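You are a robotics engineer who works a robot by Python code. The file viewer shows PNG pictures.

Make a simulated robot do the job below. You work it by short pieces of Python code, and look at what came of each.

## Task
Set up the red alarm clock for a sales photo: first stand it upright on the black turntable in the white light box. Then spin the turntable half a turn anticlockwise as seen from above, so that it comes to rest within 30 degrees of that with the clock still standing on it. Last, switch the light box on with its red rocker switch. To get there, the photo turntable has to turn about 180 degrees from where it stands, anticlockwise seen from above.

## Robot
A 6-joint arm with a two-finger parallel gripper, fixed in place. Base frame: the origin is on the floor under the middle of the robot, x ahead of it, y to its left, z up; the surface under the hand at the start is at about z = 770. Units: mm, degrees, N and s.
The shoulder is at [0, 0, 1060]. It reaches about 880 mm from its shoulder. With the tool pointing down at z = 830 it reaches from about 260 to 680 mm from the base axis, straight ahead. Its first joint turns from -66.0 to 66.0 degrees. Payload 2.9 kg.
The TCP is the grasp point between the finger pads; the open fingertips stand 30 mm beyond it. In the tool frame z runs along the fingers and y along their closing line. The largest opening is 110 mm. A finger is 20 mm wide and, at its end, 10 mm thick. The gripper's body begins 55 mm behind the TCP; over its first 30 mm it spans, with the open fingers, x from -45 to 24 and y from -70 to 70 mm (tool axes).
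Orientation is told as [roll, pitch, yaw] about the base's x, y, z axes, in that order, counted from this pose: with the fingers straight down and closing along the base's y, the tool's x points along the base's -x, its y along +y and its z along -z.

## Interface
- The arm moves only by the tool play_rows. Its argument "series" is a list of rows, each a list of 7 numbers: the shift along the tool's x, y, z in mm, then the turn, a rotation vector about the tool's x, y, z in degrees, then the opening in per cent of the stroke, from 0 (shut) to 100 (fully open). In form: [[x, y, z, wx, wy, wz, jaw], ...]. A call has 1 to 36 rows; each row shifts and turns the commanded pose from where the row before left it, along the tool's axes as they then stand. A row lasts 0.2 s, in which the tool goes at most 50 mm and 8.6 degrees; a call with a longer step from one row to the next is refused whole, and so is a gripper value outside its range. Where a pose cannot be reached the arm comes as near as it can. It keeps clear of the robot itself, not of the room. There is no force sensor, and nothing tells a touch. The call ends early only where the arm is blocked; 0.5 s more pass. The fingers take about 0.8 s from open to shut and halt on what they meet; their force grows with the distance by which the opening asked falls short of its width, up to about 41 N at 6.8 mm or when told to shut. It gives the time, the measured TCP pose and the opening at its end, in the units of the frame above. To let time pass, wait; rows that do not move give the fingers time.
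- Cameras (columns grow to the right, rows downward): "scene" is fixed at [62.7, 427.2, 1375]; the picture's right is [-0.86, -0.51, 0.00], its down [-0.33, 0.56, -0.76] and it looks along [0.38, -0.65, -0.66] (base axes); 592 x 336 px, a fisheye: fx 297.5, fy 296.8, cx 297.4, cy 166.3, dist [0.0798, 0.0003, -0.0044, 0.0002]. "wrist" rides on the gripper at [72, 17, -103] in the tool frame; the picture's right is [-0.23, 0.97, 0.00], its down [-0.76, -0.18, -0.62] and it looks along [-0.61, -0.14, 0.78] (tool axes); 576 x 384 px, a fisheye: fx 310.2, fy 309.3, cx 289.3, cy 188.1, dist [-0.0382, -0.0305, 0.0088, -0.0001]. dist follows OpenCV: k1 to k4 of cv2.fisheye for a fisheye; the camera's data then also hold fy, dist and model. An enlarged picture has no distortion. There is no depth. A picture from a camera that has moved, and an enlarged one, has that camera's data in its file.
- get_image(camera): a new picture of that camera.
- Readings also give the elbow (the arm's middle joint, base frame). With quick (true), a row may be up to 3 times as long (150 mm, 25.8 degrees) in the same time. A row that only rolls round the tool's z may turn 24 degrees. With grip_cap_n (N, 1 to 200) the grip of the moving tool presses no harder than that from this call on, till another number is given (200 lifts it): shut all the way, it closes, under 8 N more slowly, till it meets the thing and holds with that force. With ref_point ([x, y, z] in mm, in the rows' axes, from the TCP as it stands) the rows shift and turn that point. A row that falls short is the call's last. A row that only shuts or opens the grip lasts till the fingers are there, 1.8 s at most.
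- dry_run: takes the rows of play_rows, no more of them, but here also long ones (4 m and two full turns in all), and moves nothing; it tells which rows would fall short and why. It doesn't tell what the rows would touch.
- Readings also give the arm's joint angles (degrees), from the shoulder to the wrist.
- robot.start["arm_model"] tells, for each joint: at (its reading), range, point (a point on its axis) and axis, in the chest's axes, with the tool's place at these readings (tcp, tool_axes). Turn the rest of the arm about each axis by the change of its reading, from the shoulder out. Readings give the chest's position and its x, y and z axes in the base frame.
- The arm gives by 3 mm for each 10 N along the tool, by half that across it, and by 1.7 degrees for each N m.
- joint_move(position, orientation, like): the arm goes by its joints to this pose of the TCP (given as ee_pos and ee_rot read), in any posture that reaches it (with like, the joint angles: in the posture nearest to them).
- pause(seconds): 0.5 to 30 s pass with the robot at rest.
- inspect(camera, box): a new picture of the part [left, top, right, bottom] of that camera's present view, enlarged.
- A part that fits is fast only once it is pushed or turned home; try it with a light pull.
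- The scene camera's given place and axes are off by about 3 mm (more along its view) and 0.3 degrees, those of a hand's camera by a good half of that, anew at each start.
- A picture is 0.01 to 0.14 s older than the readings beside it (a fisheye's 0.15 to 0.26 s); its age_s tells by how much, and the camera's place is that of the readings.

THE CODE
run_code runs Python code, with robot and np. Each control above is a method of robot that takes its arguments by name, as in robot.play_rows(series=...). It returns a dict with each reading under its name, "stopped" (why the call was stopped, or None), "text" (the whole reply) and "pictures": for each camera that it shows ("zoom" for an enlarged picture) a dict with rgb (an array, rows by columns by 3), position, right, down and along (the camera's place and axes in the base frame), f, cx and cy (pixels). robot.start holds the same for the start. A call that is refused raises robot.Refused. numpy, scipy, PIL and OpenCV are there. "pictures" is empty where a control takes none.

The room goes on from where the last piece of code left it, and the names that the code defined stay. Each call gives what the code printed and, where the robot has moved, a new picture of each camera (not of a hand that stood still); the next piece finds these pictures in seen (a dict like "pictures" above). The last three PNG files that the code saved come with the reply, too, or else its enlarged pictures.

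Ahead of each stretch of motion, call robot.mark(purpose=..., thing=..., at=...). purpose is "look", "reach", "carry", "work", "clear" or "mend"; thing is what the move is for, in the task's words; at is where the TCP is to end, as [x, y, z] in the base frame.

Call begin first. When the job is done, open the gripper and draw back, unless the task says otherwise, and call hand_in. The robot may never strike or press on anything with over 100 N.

Request:
begin()

```text
The code runs in /workdir/runs/start0.
time: 0.0
ee_pos: [315.9, -291.9, 1156.9]
ee_rot: [0.1, 0.0, 0.0]
opening: 109.9
joint angles: [42.8, 14.4, 0.0, 90.0, 0.0, 75.6, -42.8]
elbow: [89.1, -80.7, 1407.1]
chest position: [0.3, 0.3, 1061.0]
chest axes: [[1.0, 0.0, 0.0], [0.0, 1.0, 0.0], [0.0, 0.0, 1.0]]
at 0 s; pictures: scene, wrist
```

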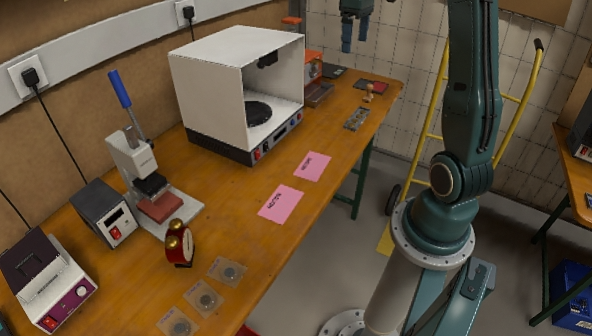

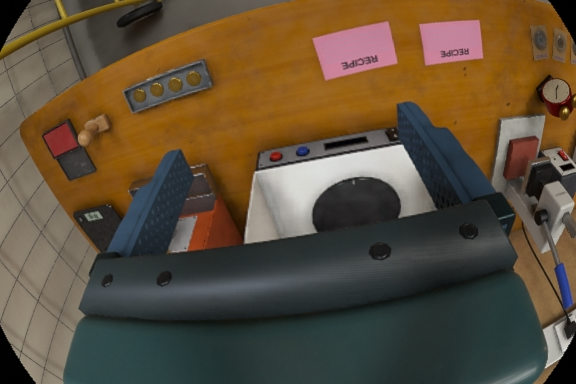

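```python
import pprint
s=robot.start
for k,v in s.items():
    if k!='pictures': pprint.pprint((k,v))
for k,p in s['pictures'].items():
    print(k,{a:(b if a!='rgb' else b.shape) for a,b in p.items()})
z1=robot.inspect(camera='scene',box=[150,10,330,180])
z2=robot.inspect(camera='scene',box=[140,200,220,280])
z3=robot.inspect(camera='scene',box=[230,90,320,170])
print(z1['text'])
print({a:(b if a!='rgb' else b.shape) for a,b in z1['pictures']['zoom'].items()})
```

```text
('stopped', None)
('text',
 'time: 0.0\n'
 'ee_pos: [315.9, -291.9, 1156.9]\n'
 'ee_rot: [0.1, 0.0, 0.0]\n'
 'opening: 109.9\n'
 'joint angles: [42.8, 14.4, 0.0, 90.0, 0.0, 75.6, -42.8]\n'
 'elbow: [89.1, -80.7, 1407.1]\n'
 'chest position: [0.3, 0.3, 1061.0]\n'
 'chest axes: [[1.0, 0.0, 0.0], [0.0, 1.0, 0.0], [0.0, 0.0, 1.0]]')
('time', 0.0)
('ee_pos', [315.9, -291.9, 1156.9])
('ee_rot', [0.1, 0.0, 0.0])
('opening', 109.9)
('joint angles', [42.8, 14.4, 0.0, 90.0, 0.0, 75.6, -42.8])
('elbow', [89.1, -80.7, 1407.1])
('chest position', [0.3, 0.3, 1061.0])
('chest axes', [[1.0, 0.0, 0.0], [0.0, 1.0, 0.0], [0.0, 0.0, 1.0]])
('arm_model',
 {'at': [42.76, 14.41, 0.0, 90.0, -0.01, 75.59, -42.75],
  'axis': [[0.0, 0.0, -1.0],
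           [0.679, 0.7342, 0.0],
           [0.0, 0.0, 0.0],
           [0.679, 0.7342, 0.0],
           [-0.1826, 0.1689, -0.9686],
           [0.6788, 0.7343, 0.0],
           [0.0001, 0.0, -1.0]],
  'point': [[0.0, 0.0, -119.0],
            [0.0, 0.0, 0.0],
            [20.1, -18.6, 106.7],
            [87.8, -81.2, 348.4],
            [272.4, -251.9, 313.9],
            [315.5, -291.8, 298.8],
            [315.5, -291.8, 232.8]],
  'range': [[-64.0, 64.0],
            [-84.0, 118.0],
            [0.0, 0.0],
            [2.0, 147.0],
            [-84.0, 84.0],
            [-115.0, 115.0],
            [-172.0, 172.0]],
  'slides': [False, False, False, False, False, False, False],
  'tcp': [315.5, -291.8, 97.8],
  'tool_axes': [[-1.0, 0.0, -0.0001], [0.0, 1.0, 0.0], [0.0001, 0.0, -1.0]]})
scene {'position': array([  62.7,  427.2, 1375. ]), 'right': array([-0.8625, -0.5061,  0.    ]), 'down': array([-0.3315,  0.5649, -0.7557]), 'along': array([ 0.3825, -0.6517, -0.655 ]), 'f': 297.5, 'cx': 297.4, 'cy': 166.3, 'fy': 296.8, 'dist': array([ 0.0798,  0.0003, -0.0044,  0.0002]), 'model': 'fisheye', 'age_s': 0.21, 'rgb': (336, 592, 3)}
wrist {'position': array([ 242.7, -274.5, 1261.8]), 'right': array([2.251e-01, 9.744e-01, 1.000e-04]), 'down': array([ 0.7614, -0.1759,  0.6241]), 'along': array([ 0.6081, -0.1404, -0.7814]), 'f': 310.2, 'cx': 289.3, 'cy': 188.1, 'fy': 309.3, 'dist': array([-0.0382, -0.0305,  0.0088, -0.0001]), 'model': 'fisheye', 'age_s': 0.21, 'rgb': (384, 576, 3)}
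2.88 times; it has an f, cx and cy of its own
{'position': array([  62.7,  427.2, 1375. ]), 'right': array([-0.8625, -0.5061,  0.    ]), 'down': array([-0.3315,  0.5649, -0.7557]), 'along': array([ 0.3825, -0.6517, -0.655 ]), 'f': 856.6, 'cx': 490.4, 'cy': 535.6, 'age_s': 0.21, 'rgb': (592, 592, 3)}
at 0 s; pictures: 002_zoom.png, 003_zoom.png, 004_zoom.png
```

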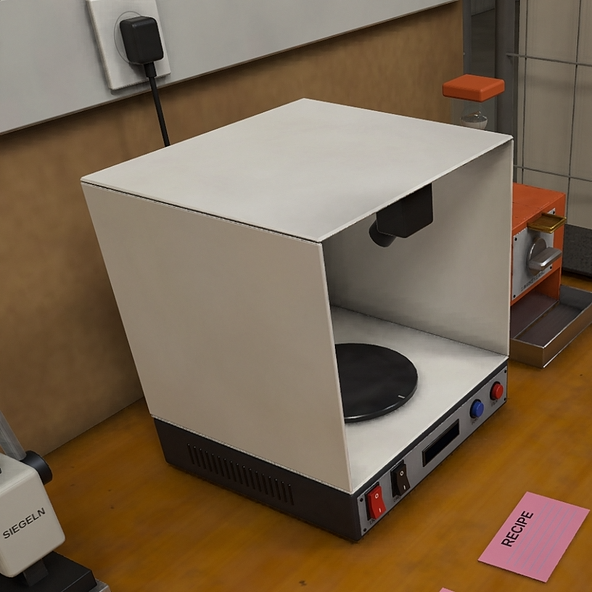

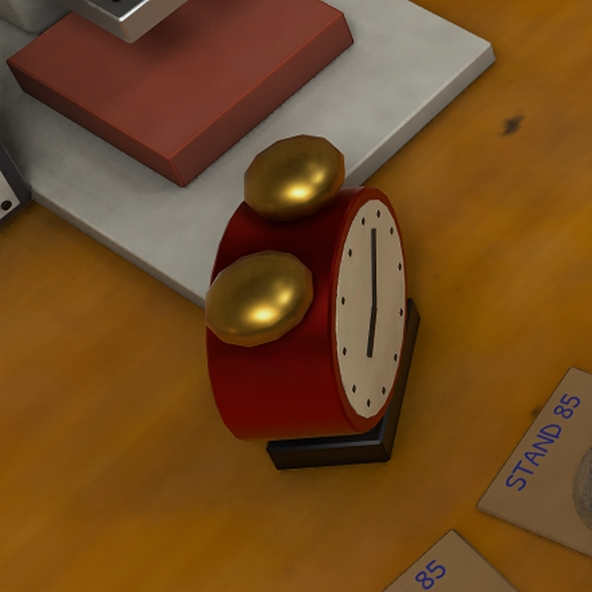

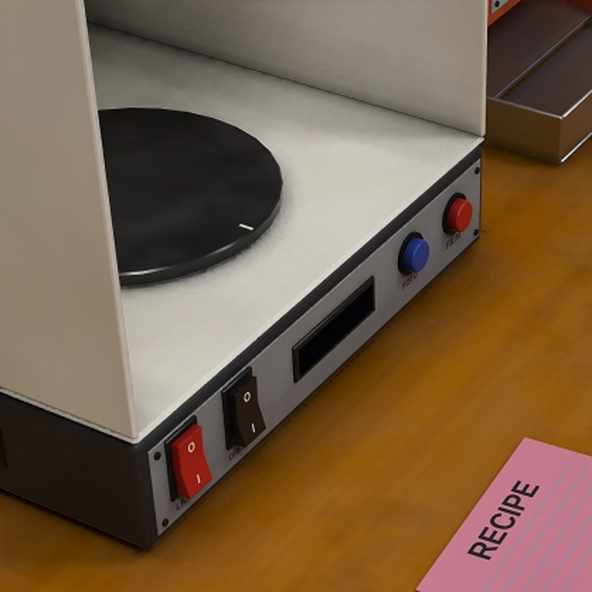

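```python
import cv2
from PIL import Image
Z={}
def zoom(name,cam,box):
    r=robot.inspect(camera=cam,box=box)
    Z[name]=r['pictures']['zoom']
    return Z[name]
Z['s_box']=z1['pictures']['zoom'];Z['s_clock']=z2['pictures']['zoom'];Z['s_panel']=z3['pictures']['zoom']
zoom('w_box','wrist',[235,110,445,250])
zoom('w_clock','wrist',[510,55,576,135])
zoom('s_rock','scene',[245,135,280,170])
for k,p in Z.items(): print(k,{a:(b if a!='rgb' else b.shape) for a,b in p.items()})
```

```text
s_box {'position': array([  62.7,  427.2, 1375. ]), 'right': array([-0.8625, -0.5061,  0.    ]), 'down': array([-0.3315,  0.5649, -0.7557]), 'along': array([ 0.3825, -0.6517, -0.655 ]), 'f': 856.6, 'cx': 490.4, 'cy': 535.6, 'age_s': 0.21, 'rgb': (592, 592, 3)}
s_clock {'position': array([  62.7,  427.2, 1375. ]), 'right': array([-0.8625, -0.5061,  0.    ]), 'down': array([-0.3315,  0.5649, -0.7557]), 'along': array([ 0.3825, -0.6517, -0.655 ]), 'f': 1800.4, 'cx': 1069.6, 'cy': -195.7, 'age_s': 0.21, 'rgb': (592, 592, 3)}
s_panel {'position': array([  62.7,  427.2, 1375. ]), 'right': array([-0.8625, -0.5061,  0.    ]), 'down': array([-0.3315,  0.5649, -0.7557]), 'along': array([ 0.3825, -0.6517, -0.655 ]), 'f': 1903.8, 'cx': 444.7, 'cy': 536.1, 'age_s': 0.21, 'rgb': (592, 592, 3)}
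w_box {'position': array([ 242.7, -274.5, 1261.8]), 'right': array([2.251e-01, 9.744e-01, 1.000e-04]), 'down': array([ 0.7614, -0.1759,  0.6241]), 'along': array([ 0.6081, -0.1404, -0.7814]), 'f': 763.3, 'cx': 138.3, 'cy': 311.7, 'age_s': 0.21, 'rgb': (576, 576, 3)}
w_clock {'position': array([ 242.7, -274.5, 1261.8]), 'right': array([2.251e-01, 9.744e-01, 1.000e-04]), 'down': array([ 0.7614, -0.1759,  0.6241]), 'along': array([ 0.6081, -0.1404, -0.7814]), 'f': 652.8, 'cx': -596.6, 'cy': 632.8, 'age_s': 0.21, 'rgb': (576, 576, 3)}
s_rock {'position': array([  62.7,  427.2, 1375. ]), 'right': array([-0.8625, -0.5061,  0.    ]), 'down': array([-0.3315,  0.5649, -0.7557]), 'along': array([ 0.3825, -0.6517, -0.655 ]), 'f': 2208.4, 'cx': 556.8, 'cy': 399.9, 'age_s': 0.21, 'rgb': (592, 592, 3)}
at 0 s; pictures: 005_zoom.png, 006_zoom.png, 007_zoom.png
```

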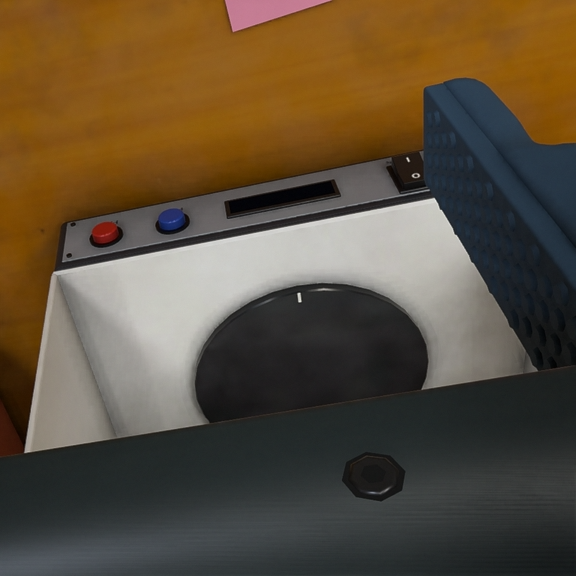

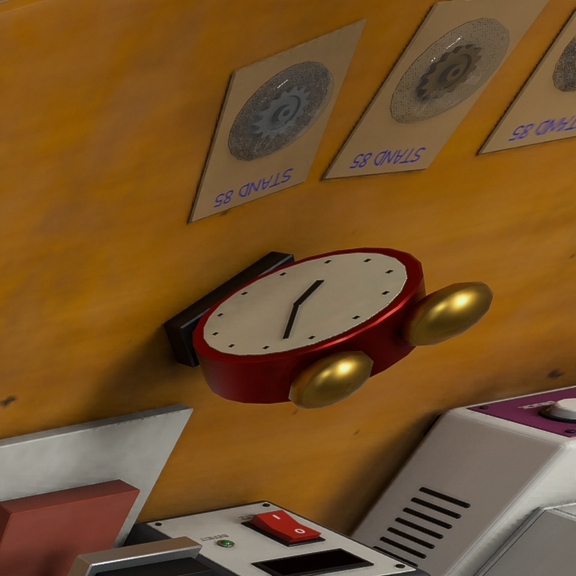

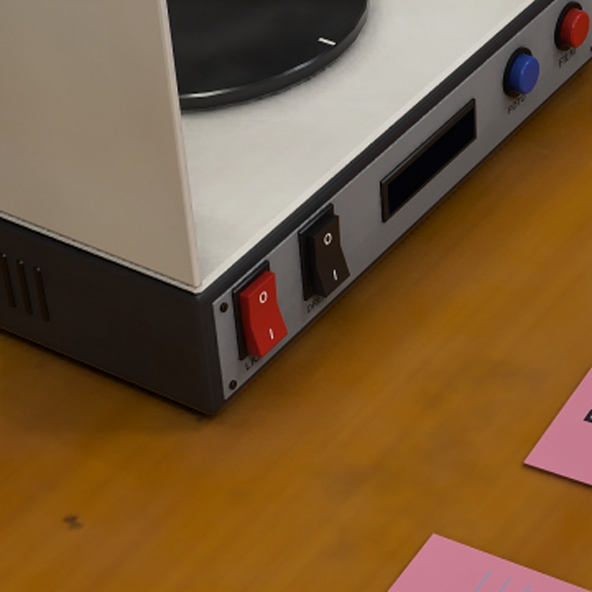

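```python
def ray(p,u,v):
    if p.get('model')=='fisheye':
        K=np.array([[p['f'],0,p['cx']],[0,p['fy'],p['cy']],[0,0,1.]])
        x,y=cv2.fisheye.undistortPoints(np.array([[[u,v]]],float),K,np.array(p['dist'],float))[0,0]
    else:
        x=(u-p['cx'])/p['f'];y=(v-p['cy'])/p['f']
    d=x*p['right']+y*p['down']+p['along']
    return np.array(p['position'],float),d/np.linalg.norm(d)
def proj(p,P):
    P=np.atleast_2d(np.array(P,float))-p['position']
    c=np.stack([P@p['right'],P@p['down'],P@p['along']],1)
    if p.get('model')=='fisheye':
        r=np.hypot(c[:,0],c[:,1]);th=np.arctan2(r,c[:,2]);k=p['dist']
        td=th*(1+k[0]*th**2+k[1]*th**4+k[2]*th**6+k[3]*th**8)
        return np.stack([p['cx']+p['f']*td*c[:,0]/r,p['cy']+p['fy']*td*c[:,1]/r],1)
    return np.stack([p['cx']+p['f']*c[:,0]/c[:,2],p['cy']+p['f']*c[:,1]/c[:,2]],1)
def tri(*obs):
    A=np.zeros((3,3));b=np.zeros(3);R=[]
    for p,u,v in obs:
        o,d=ray(p,u,v);M=np.eye(3)-np.outer(d,d);A+=M;b+=M@o;R.append((o,M))
    X=np.linalg.solve(A,b)
    return X.round(1),[round(float(np.linalg.norm(M@(X-o))),1) for o,M in R]
def onz(p,u,v,z):
    o,d=ray(p,u,v);return (o+d*(z-o[2])/d[2]).round(1)
def onplane(p,u,v,P0,n):
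    o,d=ray(p,u,v);return (o+d*((np.array(P0)-o)@n)/(d@n)).round(1)
sp,wb,sb,sc,wc,sr=[Z[k] for k in ['s_panel','w_box','s_box','s_clock','w_clock','s_rock']]
print('mark',tri((sp,246,227),(wb,299.5,297.5)))
print('red btn',tri((sp,461,214),(wb,104.5,231)))
print('blue btn',tri((sp,417,254),(wb,172,217.5)))
print('black O',tri((sp,247.5,397),(wb,416,175.5)))
print('black I',tri((sp,253.5,428),(wb,408,159.5)))
print('floor front right corner',tri((sp,484,137),(wb,54,271)))
print('screw top right',tri((sp,477,171),(wb,68.5,255.5)))
print('screw bot right',tri((sp,476,232),(wb,72.5,225)))
print('disp tl',tri((sp,293,349),(wb,341,197)))
print('disp tr',tri((sp,374,276),(wb,227,218)))
print('clock centre',tri((sc,374.5,310),(wc,296,305)))
print('bell far',tri((sc,295,177),(wc,331,379)))
print('bell near',tri((sc,259,298),(wc,449,314)))
print('min tip',tri((sc,373.5,229),(wc,286,338)))
print('hour tip',tri((sc,370,357),(wc,320,282)))
print('card corner',tri((sc,477,509),(wc,188,223)), tri((sc,572,367),(wc,188,223)))
print('plate corner',tri((sc,492,44),(wc,193,408)))
```

```text
mark (array([ 569.5, -239.5,  860.3]), [1.6, 1.6])
red btn (array([ 512.9, -360. ,  822.3]), [1.5, 1.5])
blue btn (array([ 512.9, -313.1,  822.2]), [1.6, 1.6])
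black O (array([ 512.6, -155.2,  829.2]), [1.2, 1.2])
black I (array([ 510.6, -155.3,  811.2]), [1.2, 1.2])
floor front right corner (array([ 518.3, -394.8,  851.3]), [1.8, 1.8])
screw top right (array([ 518.3, -386.3,  834.7]), [1.1, 1.1])
screw bot right (array([ 518.6, -386.4,  795.3]), [0.9, 0.9])
disp tl (array([ 518.8, -202.3,  826.5]), [0.7, 0.7])
disp tr (array([ 517.9, -277.2,  827.2]), [1.1, 1.1])
clock centre (array([457. , 238.2, 824. ]), [0.9, 0.9])
bell far (array([486.9, 230. , 869.6]), [1.9, 1.9])
bell near (array([459.3, 269.8, 870.1]), [1.2, 1.2])
min tip (array([468.1, 221.3, 843.2]), [1.3, 1.3])
hour tip (array([447.9, 250.7, 818.8]), [0.8, 0.8])
card corner (array([427. , 247.1, 726.5]), [1.5, 1.5]) (array([410.5, 201. , 773.7]), [1.1, 1.1])
plate corner (array([478.1, 150.7, 872.8]), [5.1, 5.1])
at 0 s; pictures: none, as the robot has not moved
```

```python
ex=np.array([1.,0,0])
for n,uv in dict(floorFL=(137,441),baseFL=(148,549),baseFR=(480,236),floorFR=(484,137)).items():
    print(n,onplane(sp,*uv,[518.5,0,0],ex))
for n,uv in dict(topFL=(320,241),topFR=(513,137),floorFL=(352,494),camL=(404,238),camR=(433,222),camT=(432,184)).items():
    print(n,onplane(sb,*uv,[518.5,0,0],ex))
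print('base FL on table',onz(sp,148,549,770),onz(sp,480,236,770))
T=onplane(sb,320,241,[518.5,0,0],ex)
print('top back',onz(sb,81,180,T[2]),onz(sb,304,98,T[2]))
# turntable rim (top)
def circ(P):
    P=np.array(P)[:,:2];A=np.c_[2*P,np.ones(len(P))];s=np.linalg.lstsq(A,(P**2).sum(1),rcond=None)[0]
    r=np.sqrt(s[2]+s[0]**2+s[1]**2);return s[:2].round(1),r.round(1),(np.linalg.norm(P-s[:2],axis=1)-r).round(1)
print(circ([onz(sp,u,v,860) for u,v in [(100,110),(150,108),(200,115),(250,135),(275,160),(282,190),(270,222),(230,250),(180,267),(125,275)]]))
print(circ([onz(wb,u,v,860) for u,v in [(207,420),(196,380),(205,345),(240,308),(280,291),(320,287),(370,296),(410,320),(427,355),(424,385)]]))
print('red O', onplane(sr,263,297,[512.6,0,0],ex),'red I',onplane(sr,271,333,[510.6,0,0],ex))
print('blk O', onplane(sr,327.5,238,[512.6,0,0],ex),'blk I',onplane(sr,335,274,[510.6,0,0],ex))
def up(name,box,k=4,fn=None):
    im=Image.fromarray(Z[name]['rgb']).crop(box);im=im.resize((im.width*k,im.height*k),Image.BICUBIC);im.save(fn or f'up_{name}.png')
up('s_rock',(200,190,380,420),4)
up('s_clock',(180,110,460,490),2)
up('w_clock',(140,220,520,430),3)
```

```text
floorFL [518.5 -79.1 852.5]
baseFL [518.5 -76.7 790.4]
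baseFR [ 518.5 -389.3  791.7]
floorFR [ 518.5 -392.2  853.7]
topFL [ 518.5  -81.3 1105.4]
topFR [ 518.5 -395.6 1106. ]
floorFL [518.5 -78.9 851.1]
camL [ 518.5 -194.1 1069. ]
camR [ 518.5 -242.  1068. ]
camT [ 518.5 -243.1 1102.8]
base FL on table [534.4 -94.3 770. ] [ 535.5 -419.7  770. ]
top back [ 799.2  -81.8 1105.4] [ 804.  -405.  1105.4]
(array([ 651.1, -239.3]), np.float64(85.7), array([ 0.9,  0.6, -0.4, -0.9, -1.3, -0.6,  2.2,  1.4, -0.2, -1.7]))
(array([ 643.7, -240.4]), np.float64(83.4), array([-0.1, -1.8,  0. ,  2.1,  1.7, -0.4, -2.2, -1.2,  0.1,  1.8]))
red O [ 512.6 -108.7  831.1] red I [ 510.6 -108.8  813.4]
blk O [ 512.6 -153.4  831.5] blk I [ 510.6 -153.8  813.4]
at 0 s; pictures: up_s_rock.png, up_s_clock.png, up_w_clock.png
```

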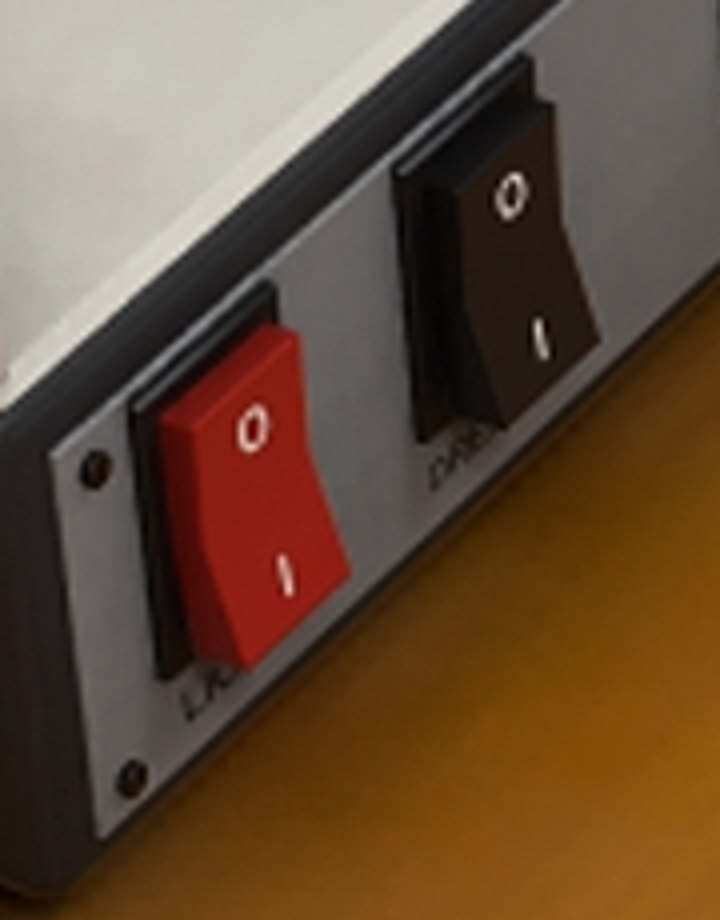

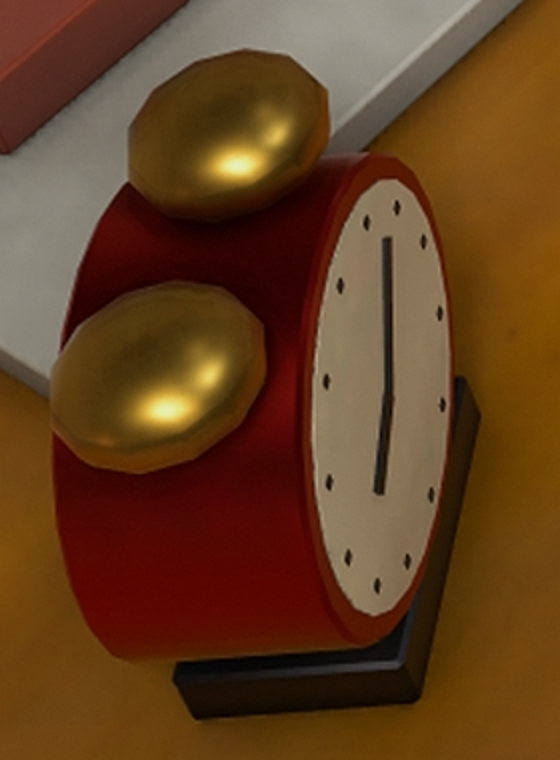

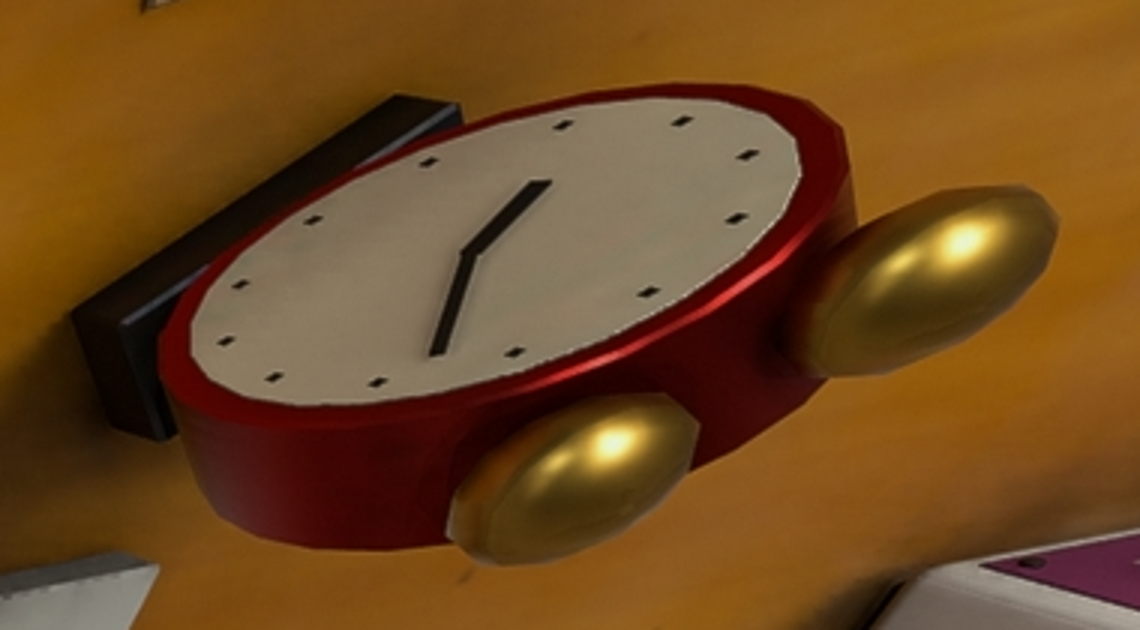

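```python
scp=lambda u,v:(sc,180+u/2-0.25,110+v/2-0.25)
wcp=lambda u,v:(wc,140+u/3-0.33,220+v/3-0.33)
print('foot front-left bottom',tri(scp(418,702),wcp(395,95)))
print('foot front-left top',tri(scp(406,665),wcp(458,104)))
print('foot front-right bottom',tri(scp(481,415),wcp(72,314)))
print('foot front-right top',tri(scp(464,379),wcp(125,323)))
sd=[(340,286),(367,222),(397,208),(423,241),(440,313),(443,404),(431,495),(407,561),(377,585),(348,557),(329,482),(326,381)]
wd=[(649,292),(515,352),(377,382),(274,377),(225,341),(239,285),(313,220),(428,162),(562,125),(682,121),(748,154),(737,218)]
for sh in range(-1,2):
    r=[tri(scp(*sd[i]),wcp(*wd[(i+sh)%12])) for i in range(12)]
    print(sh,np.mean([x[1][0] for x in r]))
    if sh==0:
        for x in r: print(x)
zoom('s_cards','scene',[250,140,340,230]);zoom('w_cards','wrist',[305,5,495,95]);zoom('s_left','scene',[60,110,260,336])
```

```text
foot front-left bottom (array([441.3, 262.7, 773.2]), [1.3, 1.3])
foot front-left top (array([440.6, 262.3, 786.2]), [1.0, 1.0])
foot front-right bottom (array([475.1, 214.5, 774.1]), [1.0, 1.0])
foot front-right top (array([474.6, 214.9, 786.6]), [1.5, 1.5])
-1 3.591666666666667
0 1.625
(array([456.9, 237.7, 856.9]), [1.6, 1.6])
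(array([466. , 224.4, 852.8]), [1.7, 1.7])
(array([472.8, 215. , 841. ]), [1.7, 1.7])
(array([475.4, 211.5, 825.2]), [1.7, 1.7])
(array([473., 215., 809.]), [1.7, 1.7])
(array([466.3, 224.5, 797.2]), [1.6, 1.6])
(array([457. , 237.8, 792.9]), [1.6, 1.6])
(array([447.9, 250.9, 797. ]), [1.6, 1.6])
(array([441.1, 260.4, 808.7]), [1.6, 1.6])
(array([438.6, 263.9, 824.8]), [1.5, 1.5])
(array([440.9, 260.3, 840.8]), [1.6, 1.6])
(array([447.7, 250.7, 852.6]), [1.6, 1.6])
1 3.6666666666666665
at 0 s; pictures: 008_zoom.png, 009_zoom.png, 010_zoom.png
```

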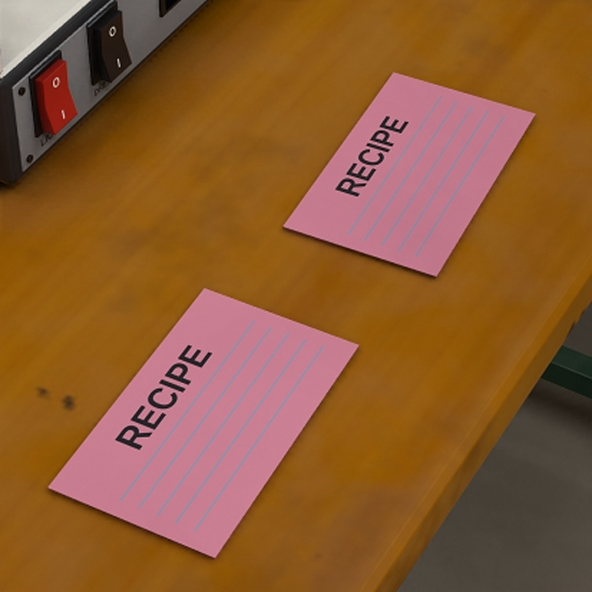

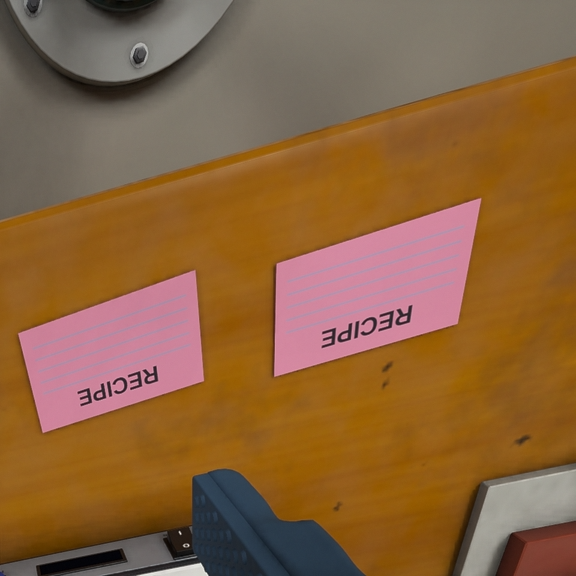

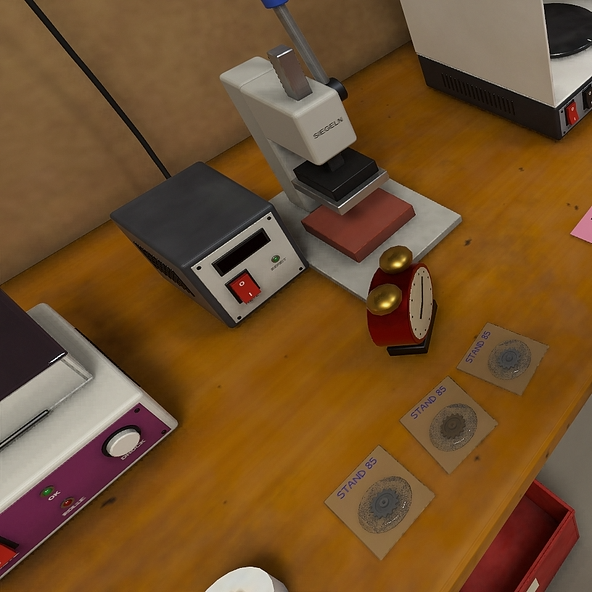

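```python
a,b=Z['s_cards'],Z['w_cards']
for s_,w_ in [((393,72),(42,432)),((535,114),(19,333)),((436,276),(195,270)),((283,228),(204,381)),((205,288),(274,376)),((359,345),(277,263)),((216,557),(481,198)),((48,488),(457,324))]:
    print(tri((a,*s_),(b,*w_)))
print('spot',tri((a,68,402),(b,521,440)))
sl=Z['s_left']
print('plate corner',tri((sc,492,44),(b,484,481)), onz(sc,495,60,772))
print('table edge',onz(a,592,270,772),onz(a,375,592,772))
print('foot back', onz(*scp(197,718),773), onz(*scp(175,680),786))
print('bell ray', tri((sc,295,177),(wc,331,379)))
# clock body back edge
c0=np.array([457,237.8,824.9]); u=np.array([475.4-438.6,211.5-263.9,0]);u/=np.linalg.norm(u);n=np.array([-u[1],u[0],0]);print(u,n,np.degrees(np.arctan2(n[1],n[0])))
def draw(p,curves,fn,k=2):
    im=cv2.resize(p['rgb'],None,fx=k,fy=k,interpolation=cv2.INTER_CUBIC).copy()
    for c in curves:
        q=((proj(p,c)+.5)*k-.5)
        cv2.polylines(im,[(q*16).astype(np.int32)],False,(0,255,0),1,cv2.LINE_AA,4)
    Image.fromarray(im).save(fn)
t=np.radians(np.arange(0,361,5))[:,None];ez=np.array([0,0,1.])
cur=[c0+n*d+41*(np.cos(t)*u+np.sin(t)*ez) for d in (1.5,39)]
draw(sc,cur,'a.png');draw(wc,cur,'b.png')
```

```text
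(array([ 413.8, -253.3,  778.2]), [0.8, 0.8])
(array([ 338.6, -259.1,  778.4]), [0.1, 0.1])
(array([ 327.9, -134.5,  777. ]), [0.1, 0.1])
(array([ 403.3, -127.4,  776.7]), [0.2, 0.2])
(array([412. , -75.7, 777.1]), [0.7, 0.7])
(array([336.5, -80. , 777. ]), [0.2, 0.2])
(array([329.3,  45.9, 776. ]), [0.1, 0.1])
(array([405.3,  50.8, 775.6]), [0.5, 0.5])
spot (array([425.8,  48. , 848. ]), [37.2, 37.2])
plate corner (array([540.1, 102.8, 781.6]), [4.4, 4.4]) [545.8 102.9 772. ]
table edge [ 271.2 -178.4  772. ] [269.8  26.6 772. ]
foot back [474.8 284.9 773. ] [474.9 284.9 786. ]
bell ray (array([486.9, 230. , 869.6]), [1.9, 1.9])
[ 0.57471944 -0.81835051  0.        ] [0.81835051 0.57471944 0.        ] 35.07998703759793
at 0 s; pictures: a.png, b.png
```

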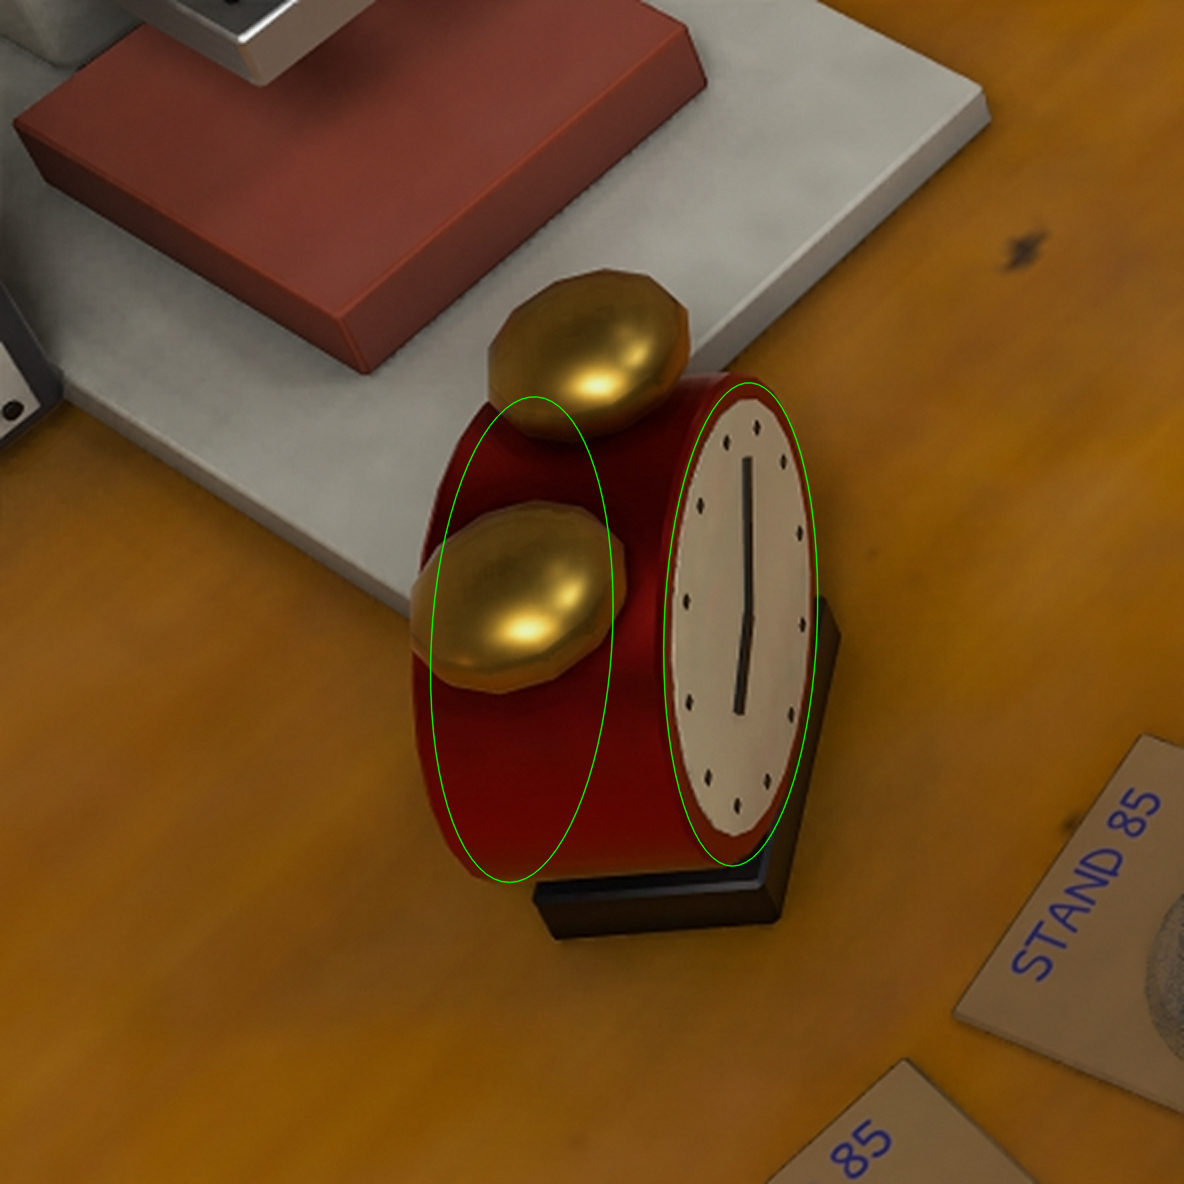

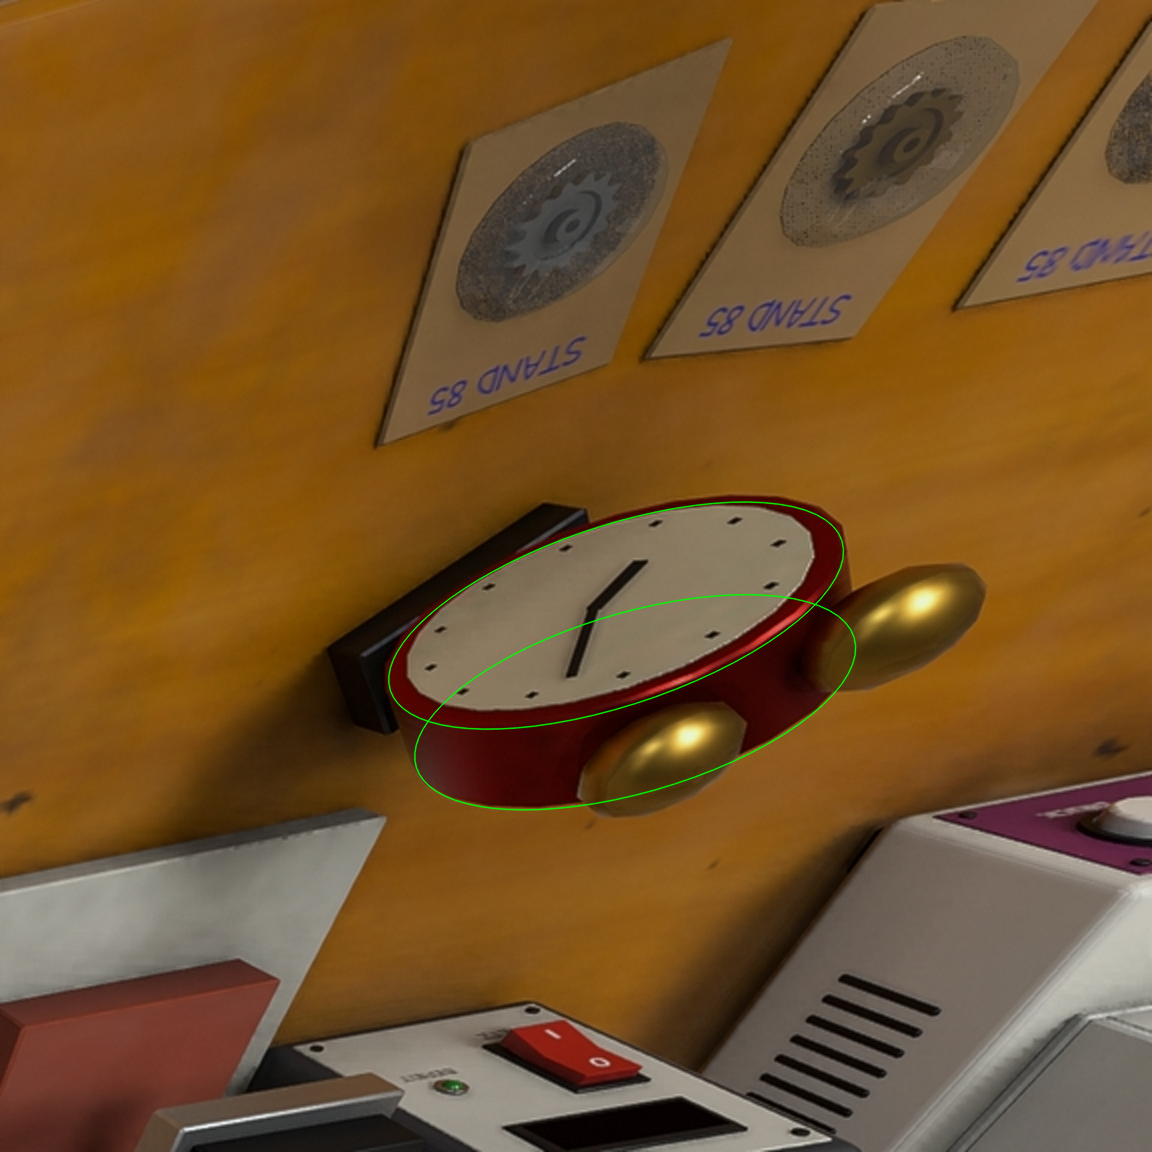

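```python
from scipy.spatial.transform import Rotation as Rot, Slerp
from scipy.optimize import least_squares
AM=robot.start['arm_model'];CH=np.array([0,0,1060.])
R0=np.diag([-1.,1,-1])
def rpy2R(r): return Rot.from_euler('xyz',r,degrees=True).as_matrix()@R0
def R2rpy(R): return Rot.from_matrix(R@R0.T).as_euler('xyz',degrees=True)
def Rof(a,yaw,spin=0): return rpy2R([0,-(90-a),yaw])@Rot.from_euler('z',spin,degrees=True).as_matrix()
def fk(q,full=False):
    R=np.eye(3);t=np.zeros(3);pts=[]
    for i in range(7):
        ax=np.array(AM['axis'][i]);p=np.array(AM['point'][i])
        pts.append(R@p+t+CH)
        if np.linalg.norm(ax)<.5: continue
        Ri=Rot.from_rotvec(ax/np.linalg.norm(ax)*np.radians(q[i]-AM['at'][i])).as_matrix()
        t=t+R@(p-Ri@p);R=R@Ri
    P=R@np.array(AM['tcp'])+t+CH;Rt=R@np.array(AM['tool_axes']).T
    return (P,Rt,np.array(pts)) if full else (P,Rt)
idx=[0,1,3,4,5,6];lo=np.array([AM['range'][i][0] for i in idx]);hi=np.array([AM['range'][i][1] for i in idx])
def ik(P,R,q0):
    def f(x):
        q=np.zeros(7);q[idx]=x;p,r=fk(q)
        return np.r_[p-P,300*Rot.from_matrix(r@R.T).as_rotvec()]
    s=least_squares(f,np.clip(np.array(q0,float)[idx],lo+.01,hi-.01),bounds=(lo,hi));q=np.zeros(7);q[idx]=s.x
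    return q.round(1),round(float(np.linalg.norm(s.fun)),1)
CL=c0+20.5*n;CL[2]=823;print(CL)
qg=[-25,55,0,120,0,-50,0]
for a_ in (25,30,35):
    R=Rof(a_,35)
    print(a_,'pick',ik(CL-8*R[:,2],R,qg),'pre',ik(CL-95*R[:,2],R,qg))
    for yw in (0,-10,-20):
        R=Rof(a_,yw);print('   place',yw,ik(np.array([650,-239,909.])-8*R[:,2],R,[25,55,0,85,0,-20,0]))
R=Rof(32,35);Ppre=CL-100*R[:,2]+[0,0,10];q1,_=ik(Ppre,R,qg);q0=np.array(AM['at'])
for s_ in np.linspace(0,1,11):
    p,r=fk(q0+(q1-q0)*s_);print(round(s_,1),(p+30*r[:,2]).round(),R2rpy(r).round())
zoom('s_grip','scene',[320,0,400,70])
```

```text
[473.7761855 249.5817486 823.       ]
25 pick (array([-18.1,  60.7,   0. , 122.5, -35.2, -62.8, -39.4]), 0.0) pre (array([ -8. ,  62.7,   0. , 140. , -79.2, -65.2, -90.3]), 0.0)
   place 0 (array([ 30.8,  57.3,   0. ,  89. , -30.6, -24.3, -27.9]), 0.0)
   place -10 (array([ 26. ,  55.3,   0. ,  92.9, -16.9, -31.1, -15.8]), 0.0)
   place -20 (array([ 20.3,  54.5,   0. ,  94.2,  -0.3, -33.7,  -0.3]), 0.0)
30 pick (array([-20.2,  57.1,   0. , 122.4, -23.5, -56.4, -27.4]), 0.0) pre (array([-12.8,  51.1,   0. , 139.1, -43.1, -61.4, -50.9]), 0.0)
   place 0 (array([ 30. ,  55.8,   0. ,  87.7, -27. , -17.8, -25. ]), 0.0)
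   place -10 (array([ 25.4,  54. ,   0. ,  91.3, -14.6, -23.6, -13.8]), 0.0)
   place -20 (array([ 20.3,  53.3,   0. ,  92.5,  -0.3, -25.8,  -0.3]), 0.0)
35 pick (array([-21.7,  54.4,   0. , 121.7, -16.7, -49.1, -20.5]), 0.0) pre (array([-16.9,  44.7,   0. , 137.7, -25.2, -53.3, -31.2]), 0.0)
   place 0 (array([ 29.2,  54.8,   0. ,  85.8, -24. , -10.9, -22.5]), 0.0)
   place -10 (array([ 24.9,  53.1,   0. ,  89.1, -12.7, -15.9, -12.2]), 0.0)
   place -20 (array([ 20.3,  52.5,   0. ,  90.3,  -0.2, -17.8,  -0.2]), 0.0)
0.0 [ 316. -292. 1128.] [ 0. -0.  0.]
0.1 [ 372. -269. 1079.] [-3. -5.  9.]
0.2 [ 424. -229. 1033.] [ -5. -10.  17.]
0.3 [ 466. -175.  991.] [ -6. -16.  24.]
0.4 [ 495. -112.  956.] [ -7. -22.  31.]
0.5 [511. -43. 926.] [ -8. -29.  36.]
0.6 [513.  25. 904.] [ -8. -36.  39.]
0.7 [503.  88. 888.] [ -7. -42.  41.]
0.8 [483. 142. 878.] [ -5. -48.  41.]
0.9 [456. 185. 872.] [ -3. -54.  39.]
1.0 [425. 216. 870.] [  0. -58.  35.]
at 0 s; pictures: 011_zoom.png
```

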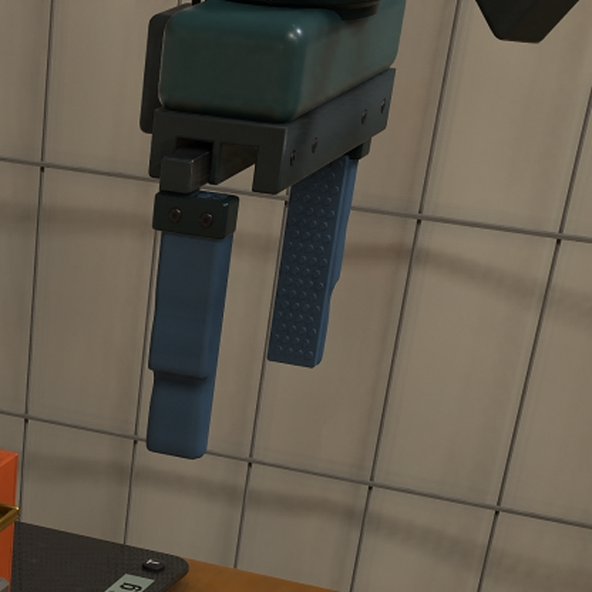

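```python
st=robot.start
cmdP=np.array(st['ee_pos'],float);cmdR=rpy2R([0,0,0]);last=st
def mkrows(poses,P=None,R=None):
    P=cmdP.copy() if P is None else P;R=cmdR.copy() if R is None else R;rows=[]
    for p,r,j in poses:
        d=R.T@(np.array(p)-P);w=Rot.from_matrix(R.T@r).as_rotvec(degrees=True)
        rows.append([*map(float,d),*map(float,w),float(j)]);P=np.array(p,float);R=r
    return rows
def stat(rows):
    a=np.array(rows);print(len(rows),'rows, max step',np.linalg.norm(a[:,:3],axis=1).max().round(1),'mm',np.linalg.norm(a[:,3:6],axis=1).max().round(1),'deg')
def play(poses,**kw):
    global cmdP,cmdR,last
    rows=mkrows(poses);stat(rows)
    last=robot.play_rows(series=rows,**kw);print(last['text'],'| stopped:',last['stopped'])
    cmdP=np.array(poses[-1][0],float);cmdR=poses[-1][1]
    print('cmd',cmdP.round(1),R2rpy(cmdR).round(1))
    return last
def ease(N,k=.25):
    # trapezoid speed
    t=(np.arange(N)+.5)/N;v=np.minimum(1,np.minimum(t,1-t)/k);return np.cumsum(v)/v.sum()
def sm(x): x=np.clip(x,0,1);return x*x*(3-2*x)
Rg=Rof(32,35);Ppre=CL-100*Rg[:,2]+[0,0,5];q1,_=ik(Ppre,Rg,qg);print(q1,Ppre)
def qpath(s):
    q=q0+(q1-q0)*s
    q[3]=q0[3]+(q1[3]-q0[3])*(1-(1-s)**1.9)
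    q[1]=q0[1]+(q1[1]-q0[1])*s**1.25
    w=sm((s-.62)/.38)
    q[4]=q1[4]*w
    q[6]=q0[6]*(1-sm(s/.9))+q1[6]*w
    return q
poses=[]
for s_ in ease(19,.2):
    q=qpath(s_);p,r=fk(q);poses.append((p,r,100))
    tips=[p+30*r[:,2]+k*65*r[:,1] for k in(-1,1)]
    print(q.round(),p.round(),R2rpy(r).round(),'tip xmax',max(t_[0] for t_ in tips).round())
rows=mkrows(poses);stat(rows)
print(robot.dry_run(series=rows)['text'])
```

```text
[-14.4  46.6   0.  139.8 -34.2 -58.  -41.3] [404.30815234 200.93970811 880.99192642]
[ 42.  14.   0.  91.  -0.  74. -43.] [ 318. -289. 1153.] [-0. -0.  0.] tip xmax 319.0
[ 41.  15.   0.  93.  -0.  71. -43.] [ 327. -282. 1137.] [-1. -1.  2.] tip xmax 329.0
[ 38.  16.   0.  97.  -0.  65. -42.] [ 341. -269. 1110.] [-1. -1.  4.] tip xmax 345.0
[ 35.  17.   0. 102.  -0.  57. -40.] [ 357. -249. 1074.] [-2. -3.  5.] tip xmax 364.0
[ 31.  19.   0. 108.  -0.  48. -37.] [ 372. -224. 1036.] [-3. -4.  6.] tip xmax 381.0
[ 27.  21.   0. 112.  -0.  40. -34.] [ 383. -198. 1002.] [-4. -6.  6.] tip xmax 393.0
[ 24.  23.   0. 117.  -0.  31. -29.] [ 392. -171.  971.] [-5. -8.  6.] tip xmax 402.0
[ 20.  25.   0. 121.  -0.  22. -25.] [ 398. -143.  943.] [ -5. -11.   6.] tip xmax 409.0
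[ 16.  27.   0. 125.  -0.  13. -20.] [ 403. -116.  919.] [ -5. -14.   5.] tip xmax 414.0
[ 12.  29.   0. 128.  -0.   4. -16.] [406. -89. 899.] [ -5. -18.   4.] tip xmax 418.0
[  9.  31.   0. 131.  -0.  -4. -11.] [409. -62. 883.] [ -4. -22.   3.] tip xmax 422.0
[  5.  34.   0. 134.  -1. -13.  -9.] [412. -29. 870.] [ -3. -26.   5.] tip xmax 429.0
[  1.  36.   0. 136.  -7. -22. -12.] [415.  22. 862.] [  1. -31.  10.] tip xmax 442.0
[ -3.  39.   0. 137. -15. -31. -20.] [414.  81. 862.] [  4. -37.  18.] tip xmax 453.0
[ -6.  41.   0. 139. -24. -40. -29.] [410. 135. 869.] [  6. -45.  25.] tip xmax 459.0
[-10.  43.   0. 139. -30. -48. -37.] [406. 172. 877.] [  4. -52.  30.] tip xmax 461.0
[-12.  45.   0. 140. -33. -53. -40.] [405. 191. 880.] [  2. -56.  34.] tip xmax 462.0
[-14.  46.   0. 140. -34. -57. -41.] [404. 199. 881.] [  0. -57.  35.] tip xmax 462.0
[-14.  47.   0. 140. -34. -58. -41.] [404. 201. 881.] [ -0. -58.  35.] tip xmax 463.0
19 rows, max step 58.5 mm 11.7 deg
every row is in reach
at 0 s; pictures: scene, wrist
```

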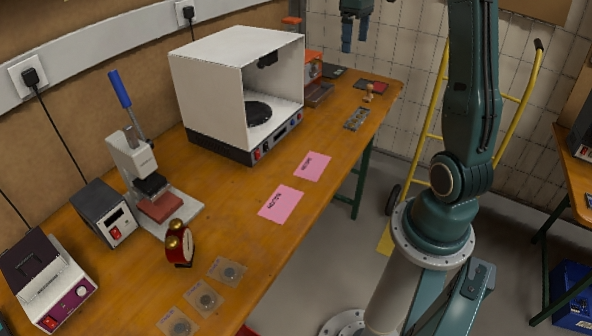

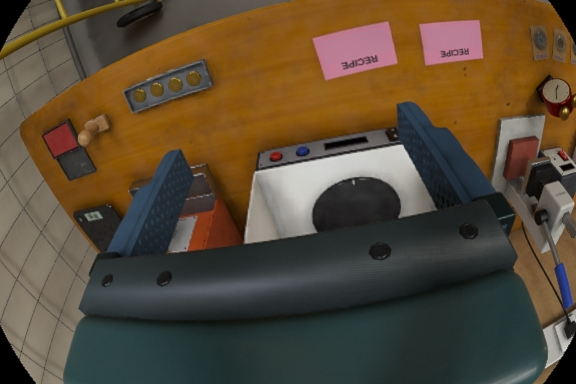

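```python
def resample(fn,vmax=42,wmax=7.5,k=.2,M=300,N=None):
    S=np.linspace(0,1,M);PR=[fn(s) for s in S]
    c=[0]
    for a,b in zip(PR[:-1],PR[1:]):
        c.append(c[-1]+max(np.linalg.norm(b[0]-a[0])/vmax,np.degrees(Rot.from_matrix(a[1].T@b[1]).magnitude())/wmax)+1e-9)
    c=np.array(c)
    if N is None: N=int(np.ceil(c[-1]/(1-k)))
    return [fn(float(np.interp(e*c[-1],c,S))) for e in ease(N,k)]
p_0=fk(q0)[0]
def f1(s):
    p,r=fk(qpath(s));p=p+(cmdP-p_0)*(1-s)+np.array([0,0,38*np.sin(np.pi*s**1.6)**2])
    return p,r,100
poses=resample(f1,k=.17);poses[-1]=(Ppre,Rg,100)
q=q0
for p,r,j in poses:
    q,e=ik(p,r,q);print(p.round(),q,e)
rows=mkrows(poses);stat(rows);d=robot.dry_run(series=rows)['text'];print(d)
if d.startswith('every row'):
    robot.mark(purpose='reach',thing='red alarm clock',at=[float(x) for x in Ppre.round()])
    play(poses)
```

```text
[ 319. -290. 1152.] [ 42.2  14.6   0.   90.9   0.   74.3 -42.7] 0.0
[ 328. -282. 1136.] [ 40.8  15.    0.   93.3   0.   70.8 -42.5] 0.0
[ 341. -269. 1110.] [ 38.3  15.8   0.   97.1   0.   65.1 -41.8] 0.0
[ 356. -250. 1076.] [ 35.1  17.1   0.  101.9   0.   57.7 -40.2] 0.0
[ 370. -228. 1043.] [ 31.7  18.5   0.  106.5   0.   49.9 -37.6] 0.0
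[ 381. -203. 1012.] [ 28.   20.    0.  111.2   0.   41.9 -34.2] 0.0
[ 391. -174.  983.] [ 24.   21.4   0.  115.8   0.   33.4 -29.9] 0.0
[ 399. -142.  958.] [ 19.6  22.7   0.  120.4   0.   24.3 -24.5] 0.0
[ 404. -106.  938.] [ 14.7  23.9   0.  125.1  -0.   14.6 -18.4] 0.0
[409. -68. 922.] [  9.4  25.2   0.  129.7  -0.    3.9 -12.1] 0.0
[412. -29. 907.] [  4.8  27.2   0.  133.3  -1.3  -6.4  -8.7] 0.0
[415.  11. 898.] [  1.7  29.3   0.  135.4  -5.4 -14.  -10.6] 0.0
[415.  49. 891.] [ -0.8  31.5   0.  136.8 -10.1 -20.7 -14.4] 0.0
[413.  86. 887.] [ -3.2  34.1   0.  137.9 -15.3 -27.4 -19.2] 0.0
[411. 122. 884.] [ -5.7  37.    0.  138.8 -20.9 -34.6 -25.2] 0.0
[408. 157. 882.] [ -8.6  40.6   0.  139.4 -27.  -42.6 -32.4] 0.0
[405. 183. 882.] [-11.3  43.8   0.  139.7 -31.9 -50.2 -38.4] 0.0
[404. 197. 881.] [-13.5  45.9   0.  139.8 -34.  -55.9 -41.1] 0.0
[404. 201. 881.] [-14.4  46.6   0.  139.8 -34.2 -58.  -41.3] 0.0
19 rows, max step 41.7 mm 7.5 deg
every row is in reach
19 rows, max step 41.7 mm 7.5 deg
time: 4.2
ee_pos: [402.9, 201.6, 883.1]
ee_rot: [-0.5, -58.1, 35.4]
opening: 109.9
joint angles: [-14.7, 46.2, 0.0, 139.9, -33.5, -58.0, -40.6]
elbow: [275.2, 69.8, 1291.9]
joints allow a turn about the tool's z of: [210.0, -130.0]
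chest position: [0.3, 0.3, 1061.0]
chest axes: [[1.0, 0.0, 0.0], [0.0, 1.0, 0.0], [0.0, 0.0, 1.0]] | stopped: None
cmd [404.3 200.9 881. ] [  0. -58.  35.]
at 4 s; pictures: scene, wrist
```

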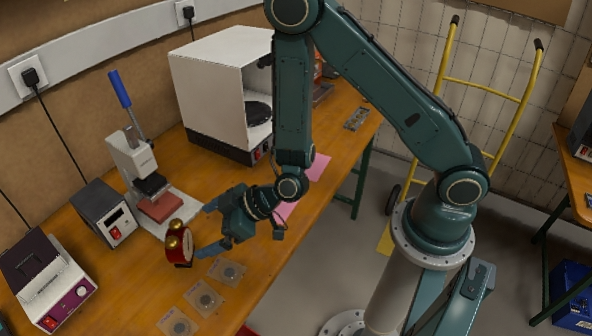

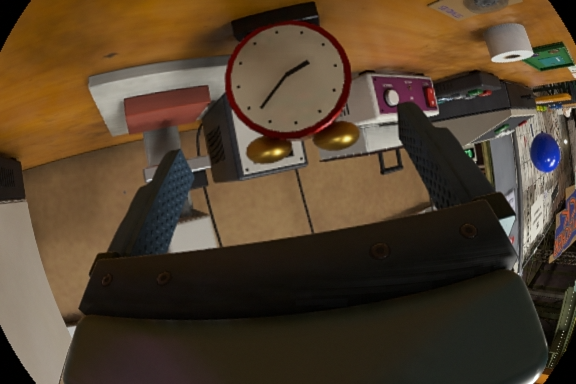

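```python
zoom('w_clock2','wrist',[205,0,375,170]);zoom('s_hand','scene',[160,150,320,290]);zoom('s_hand2','scene',[235,175,305,245])
for k in ['w_clock2','s_hand','s_hand2']: print(k,{a:(b if a!='rgb' else b.shape) for a,b in Z[k].items()})
```

```text
w_clock2 {'position': array([291.4, 143.4, 876. ]), 'right': array([-0.4601,  0.8675,  0.1892]), 'down': array([-0.0025, -0.2144,  0.9768]), 'along': array([0.8879, 0.4489, 0.1009]), 'f': 842.1, 'cx': 285.3, 'cy': 625.1, 'age_s': 0.215, 'rgb': (576, 576, 3)}
s_hand {'position': array([  62.7,  427.2, 1375. ]), 'right': array([-0.8625, -0.5061,  0.    ]), 'down': array([-0.3315,  0.5649, -0.7557]), 'along': array([ 0.3825, -0.6517, -0.655 ]), 'f': 999.3, 'cx': 512.3, 'cy': 93.5, 'age_s': 0.214, 'rgb': (592, 592, 3)}
s_hand2 {'position': array([  62.7,  427.2, 1375. ]), 'right': array([-0.8625, -0.5061,  0.    ]), 'down': array([-0.3315,  0.5649, -0.7557]), 'along': array([ 0.3825, -0.6517, -0.655 ]), 'f': 2208.4, 'cx': 505.5, 'cy': -38.2, 'age_s': 0.214, 'rgb': (592, 592, 3)}
at 4 s; pictures: 017_zoom.png, 018_zoom.png, 019_zoom.png
```

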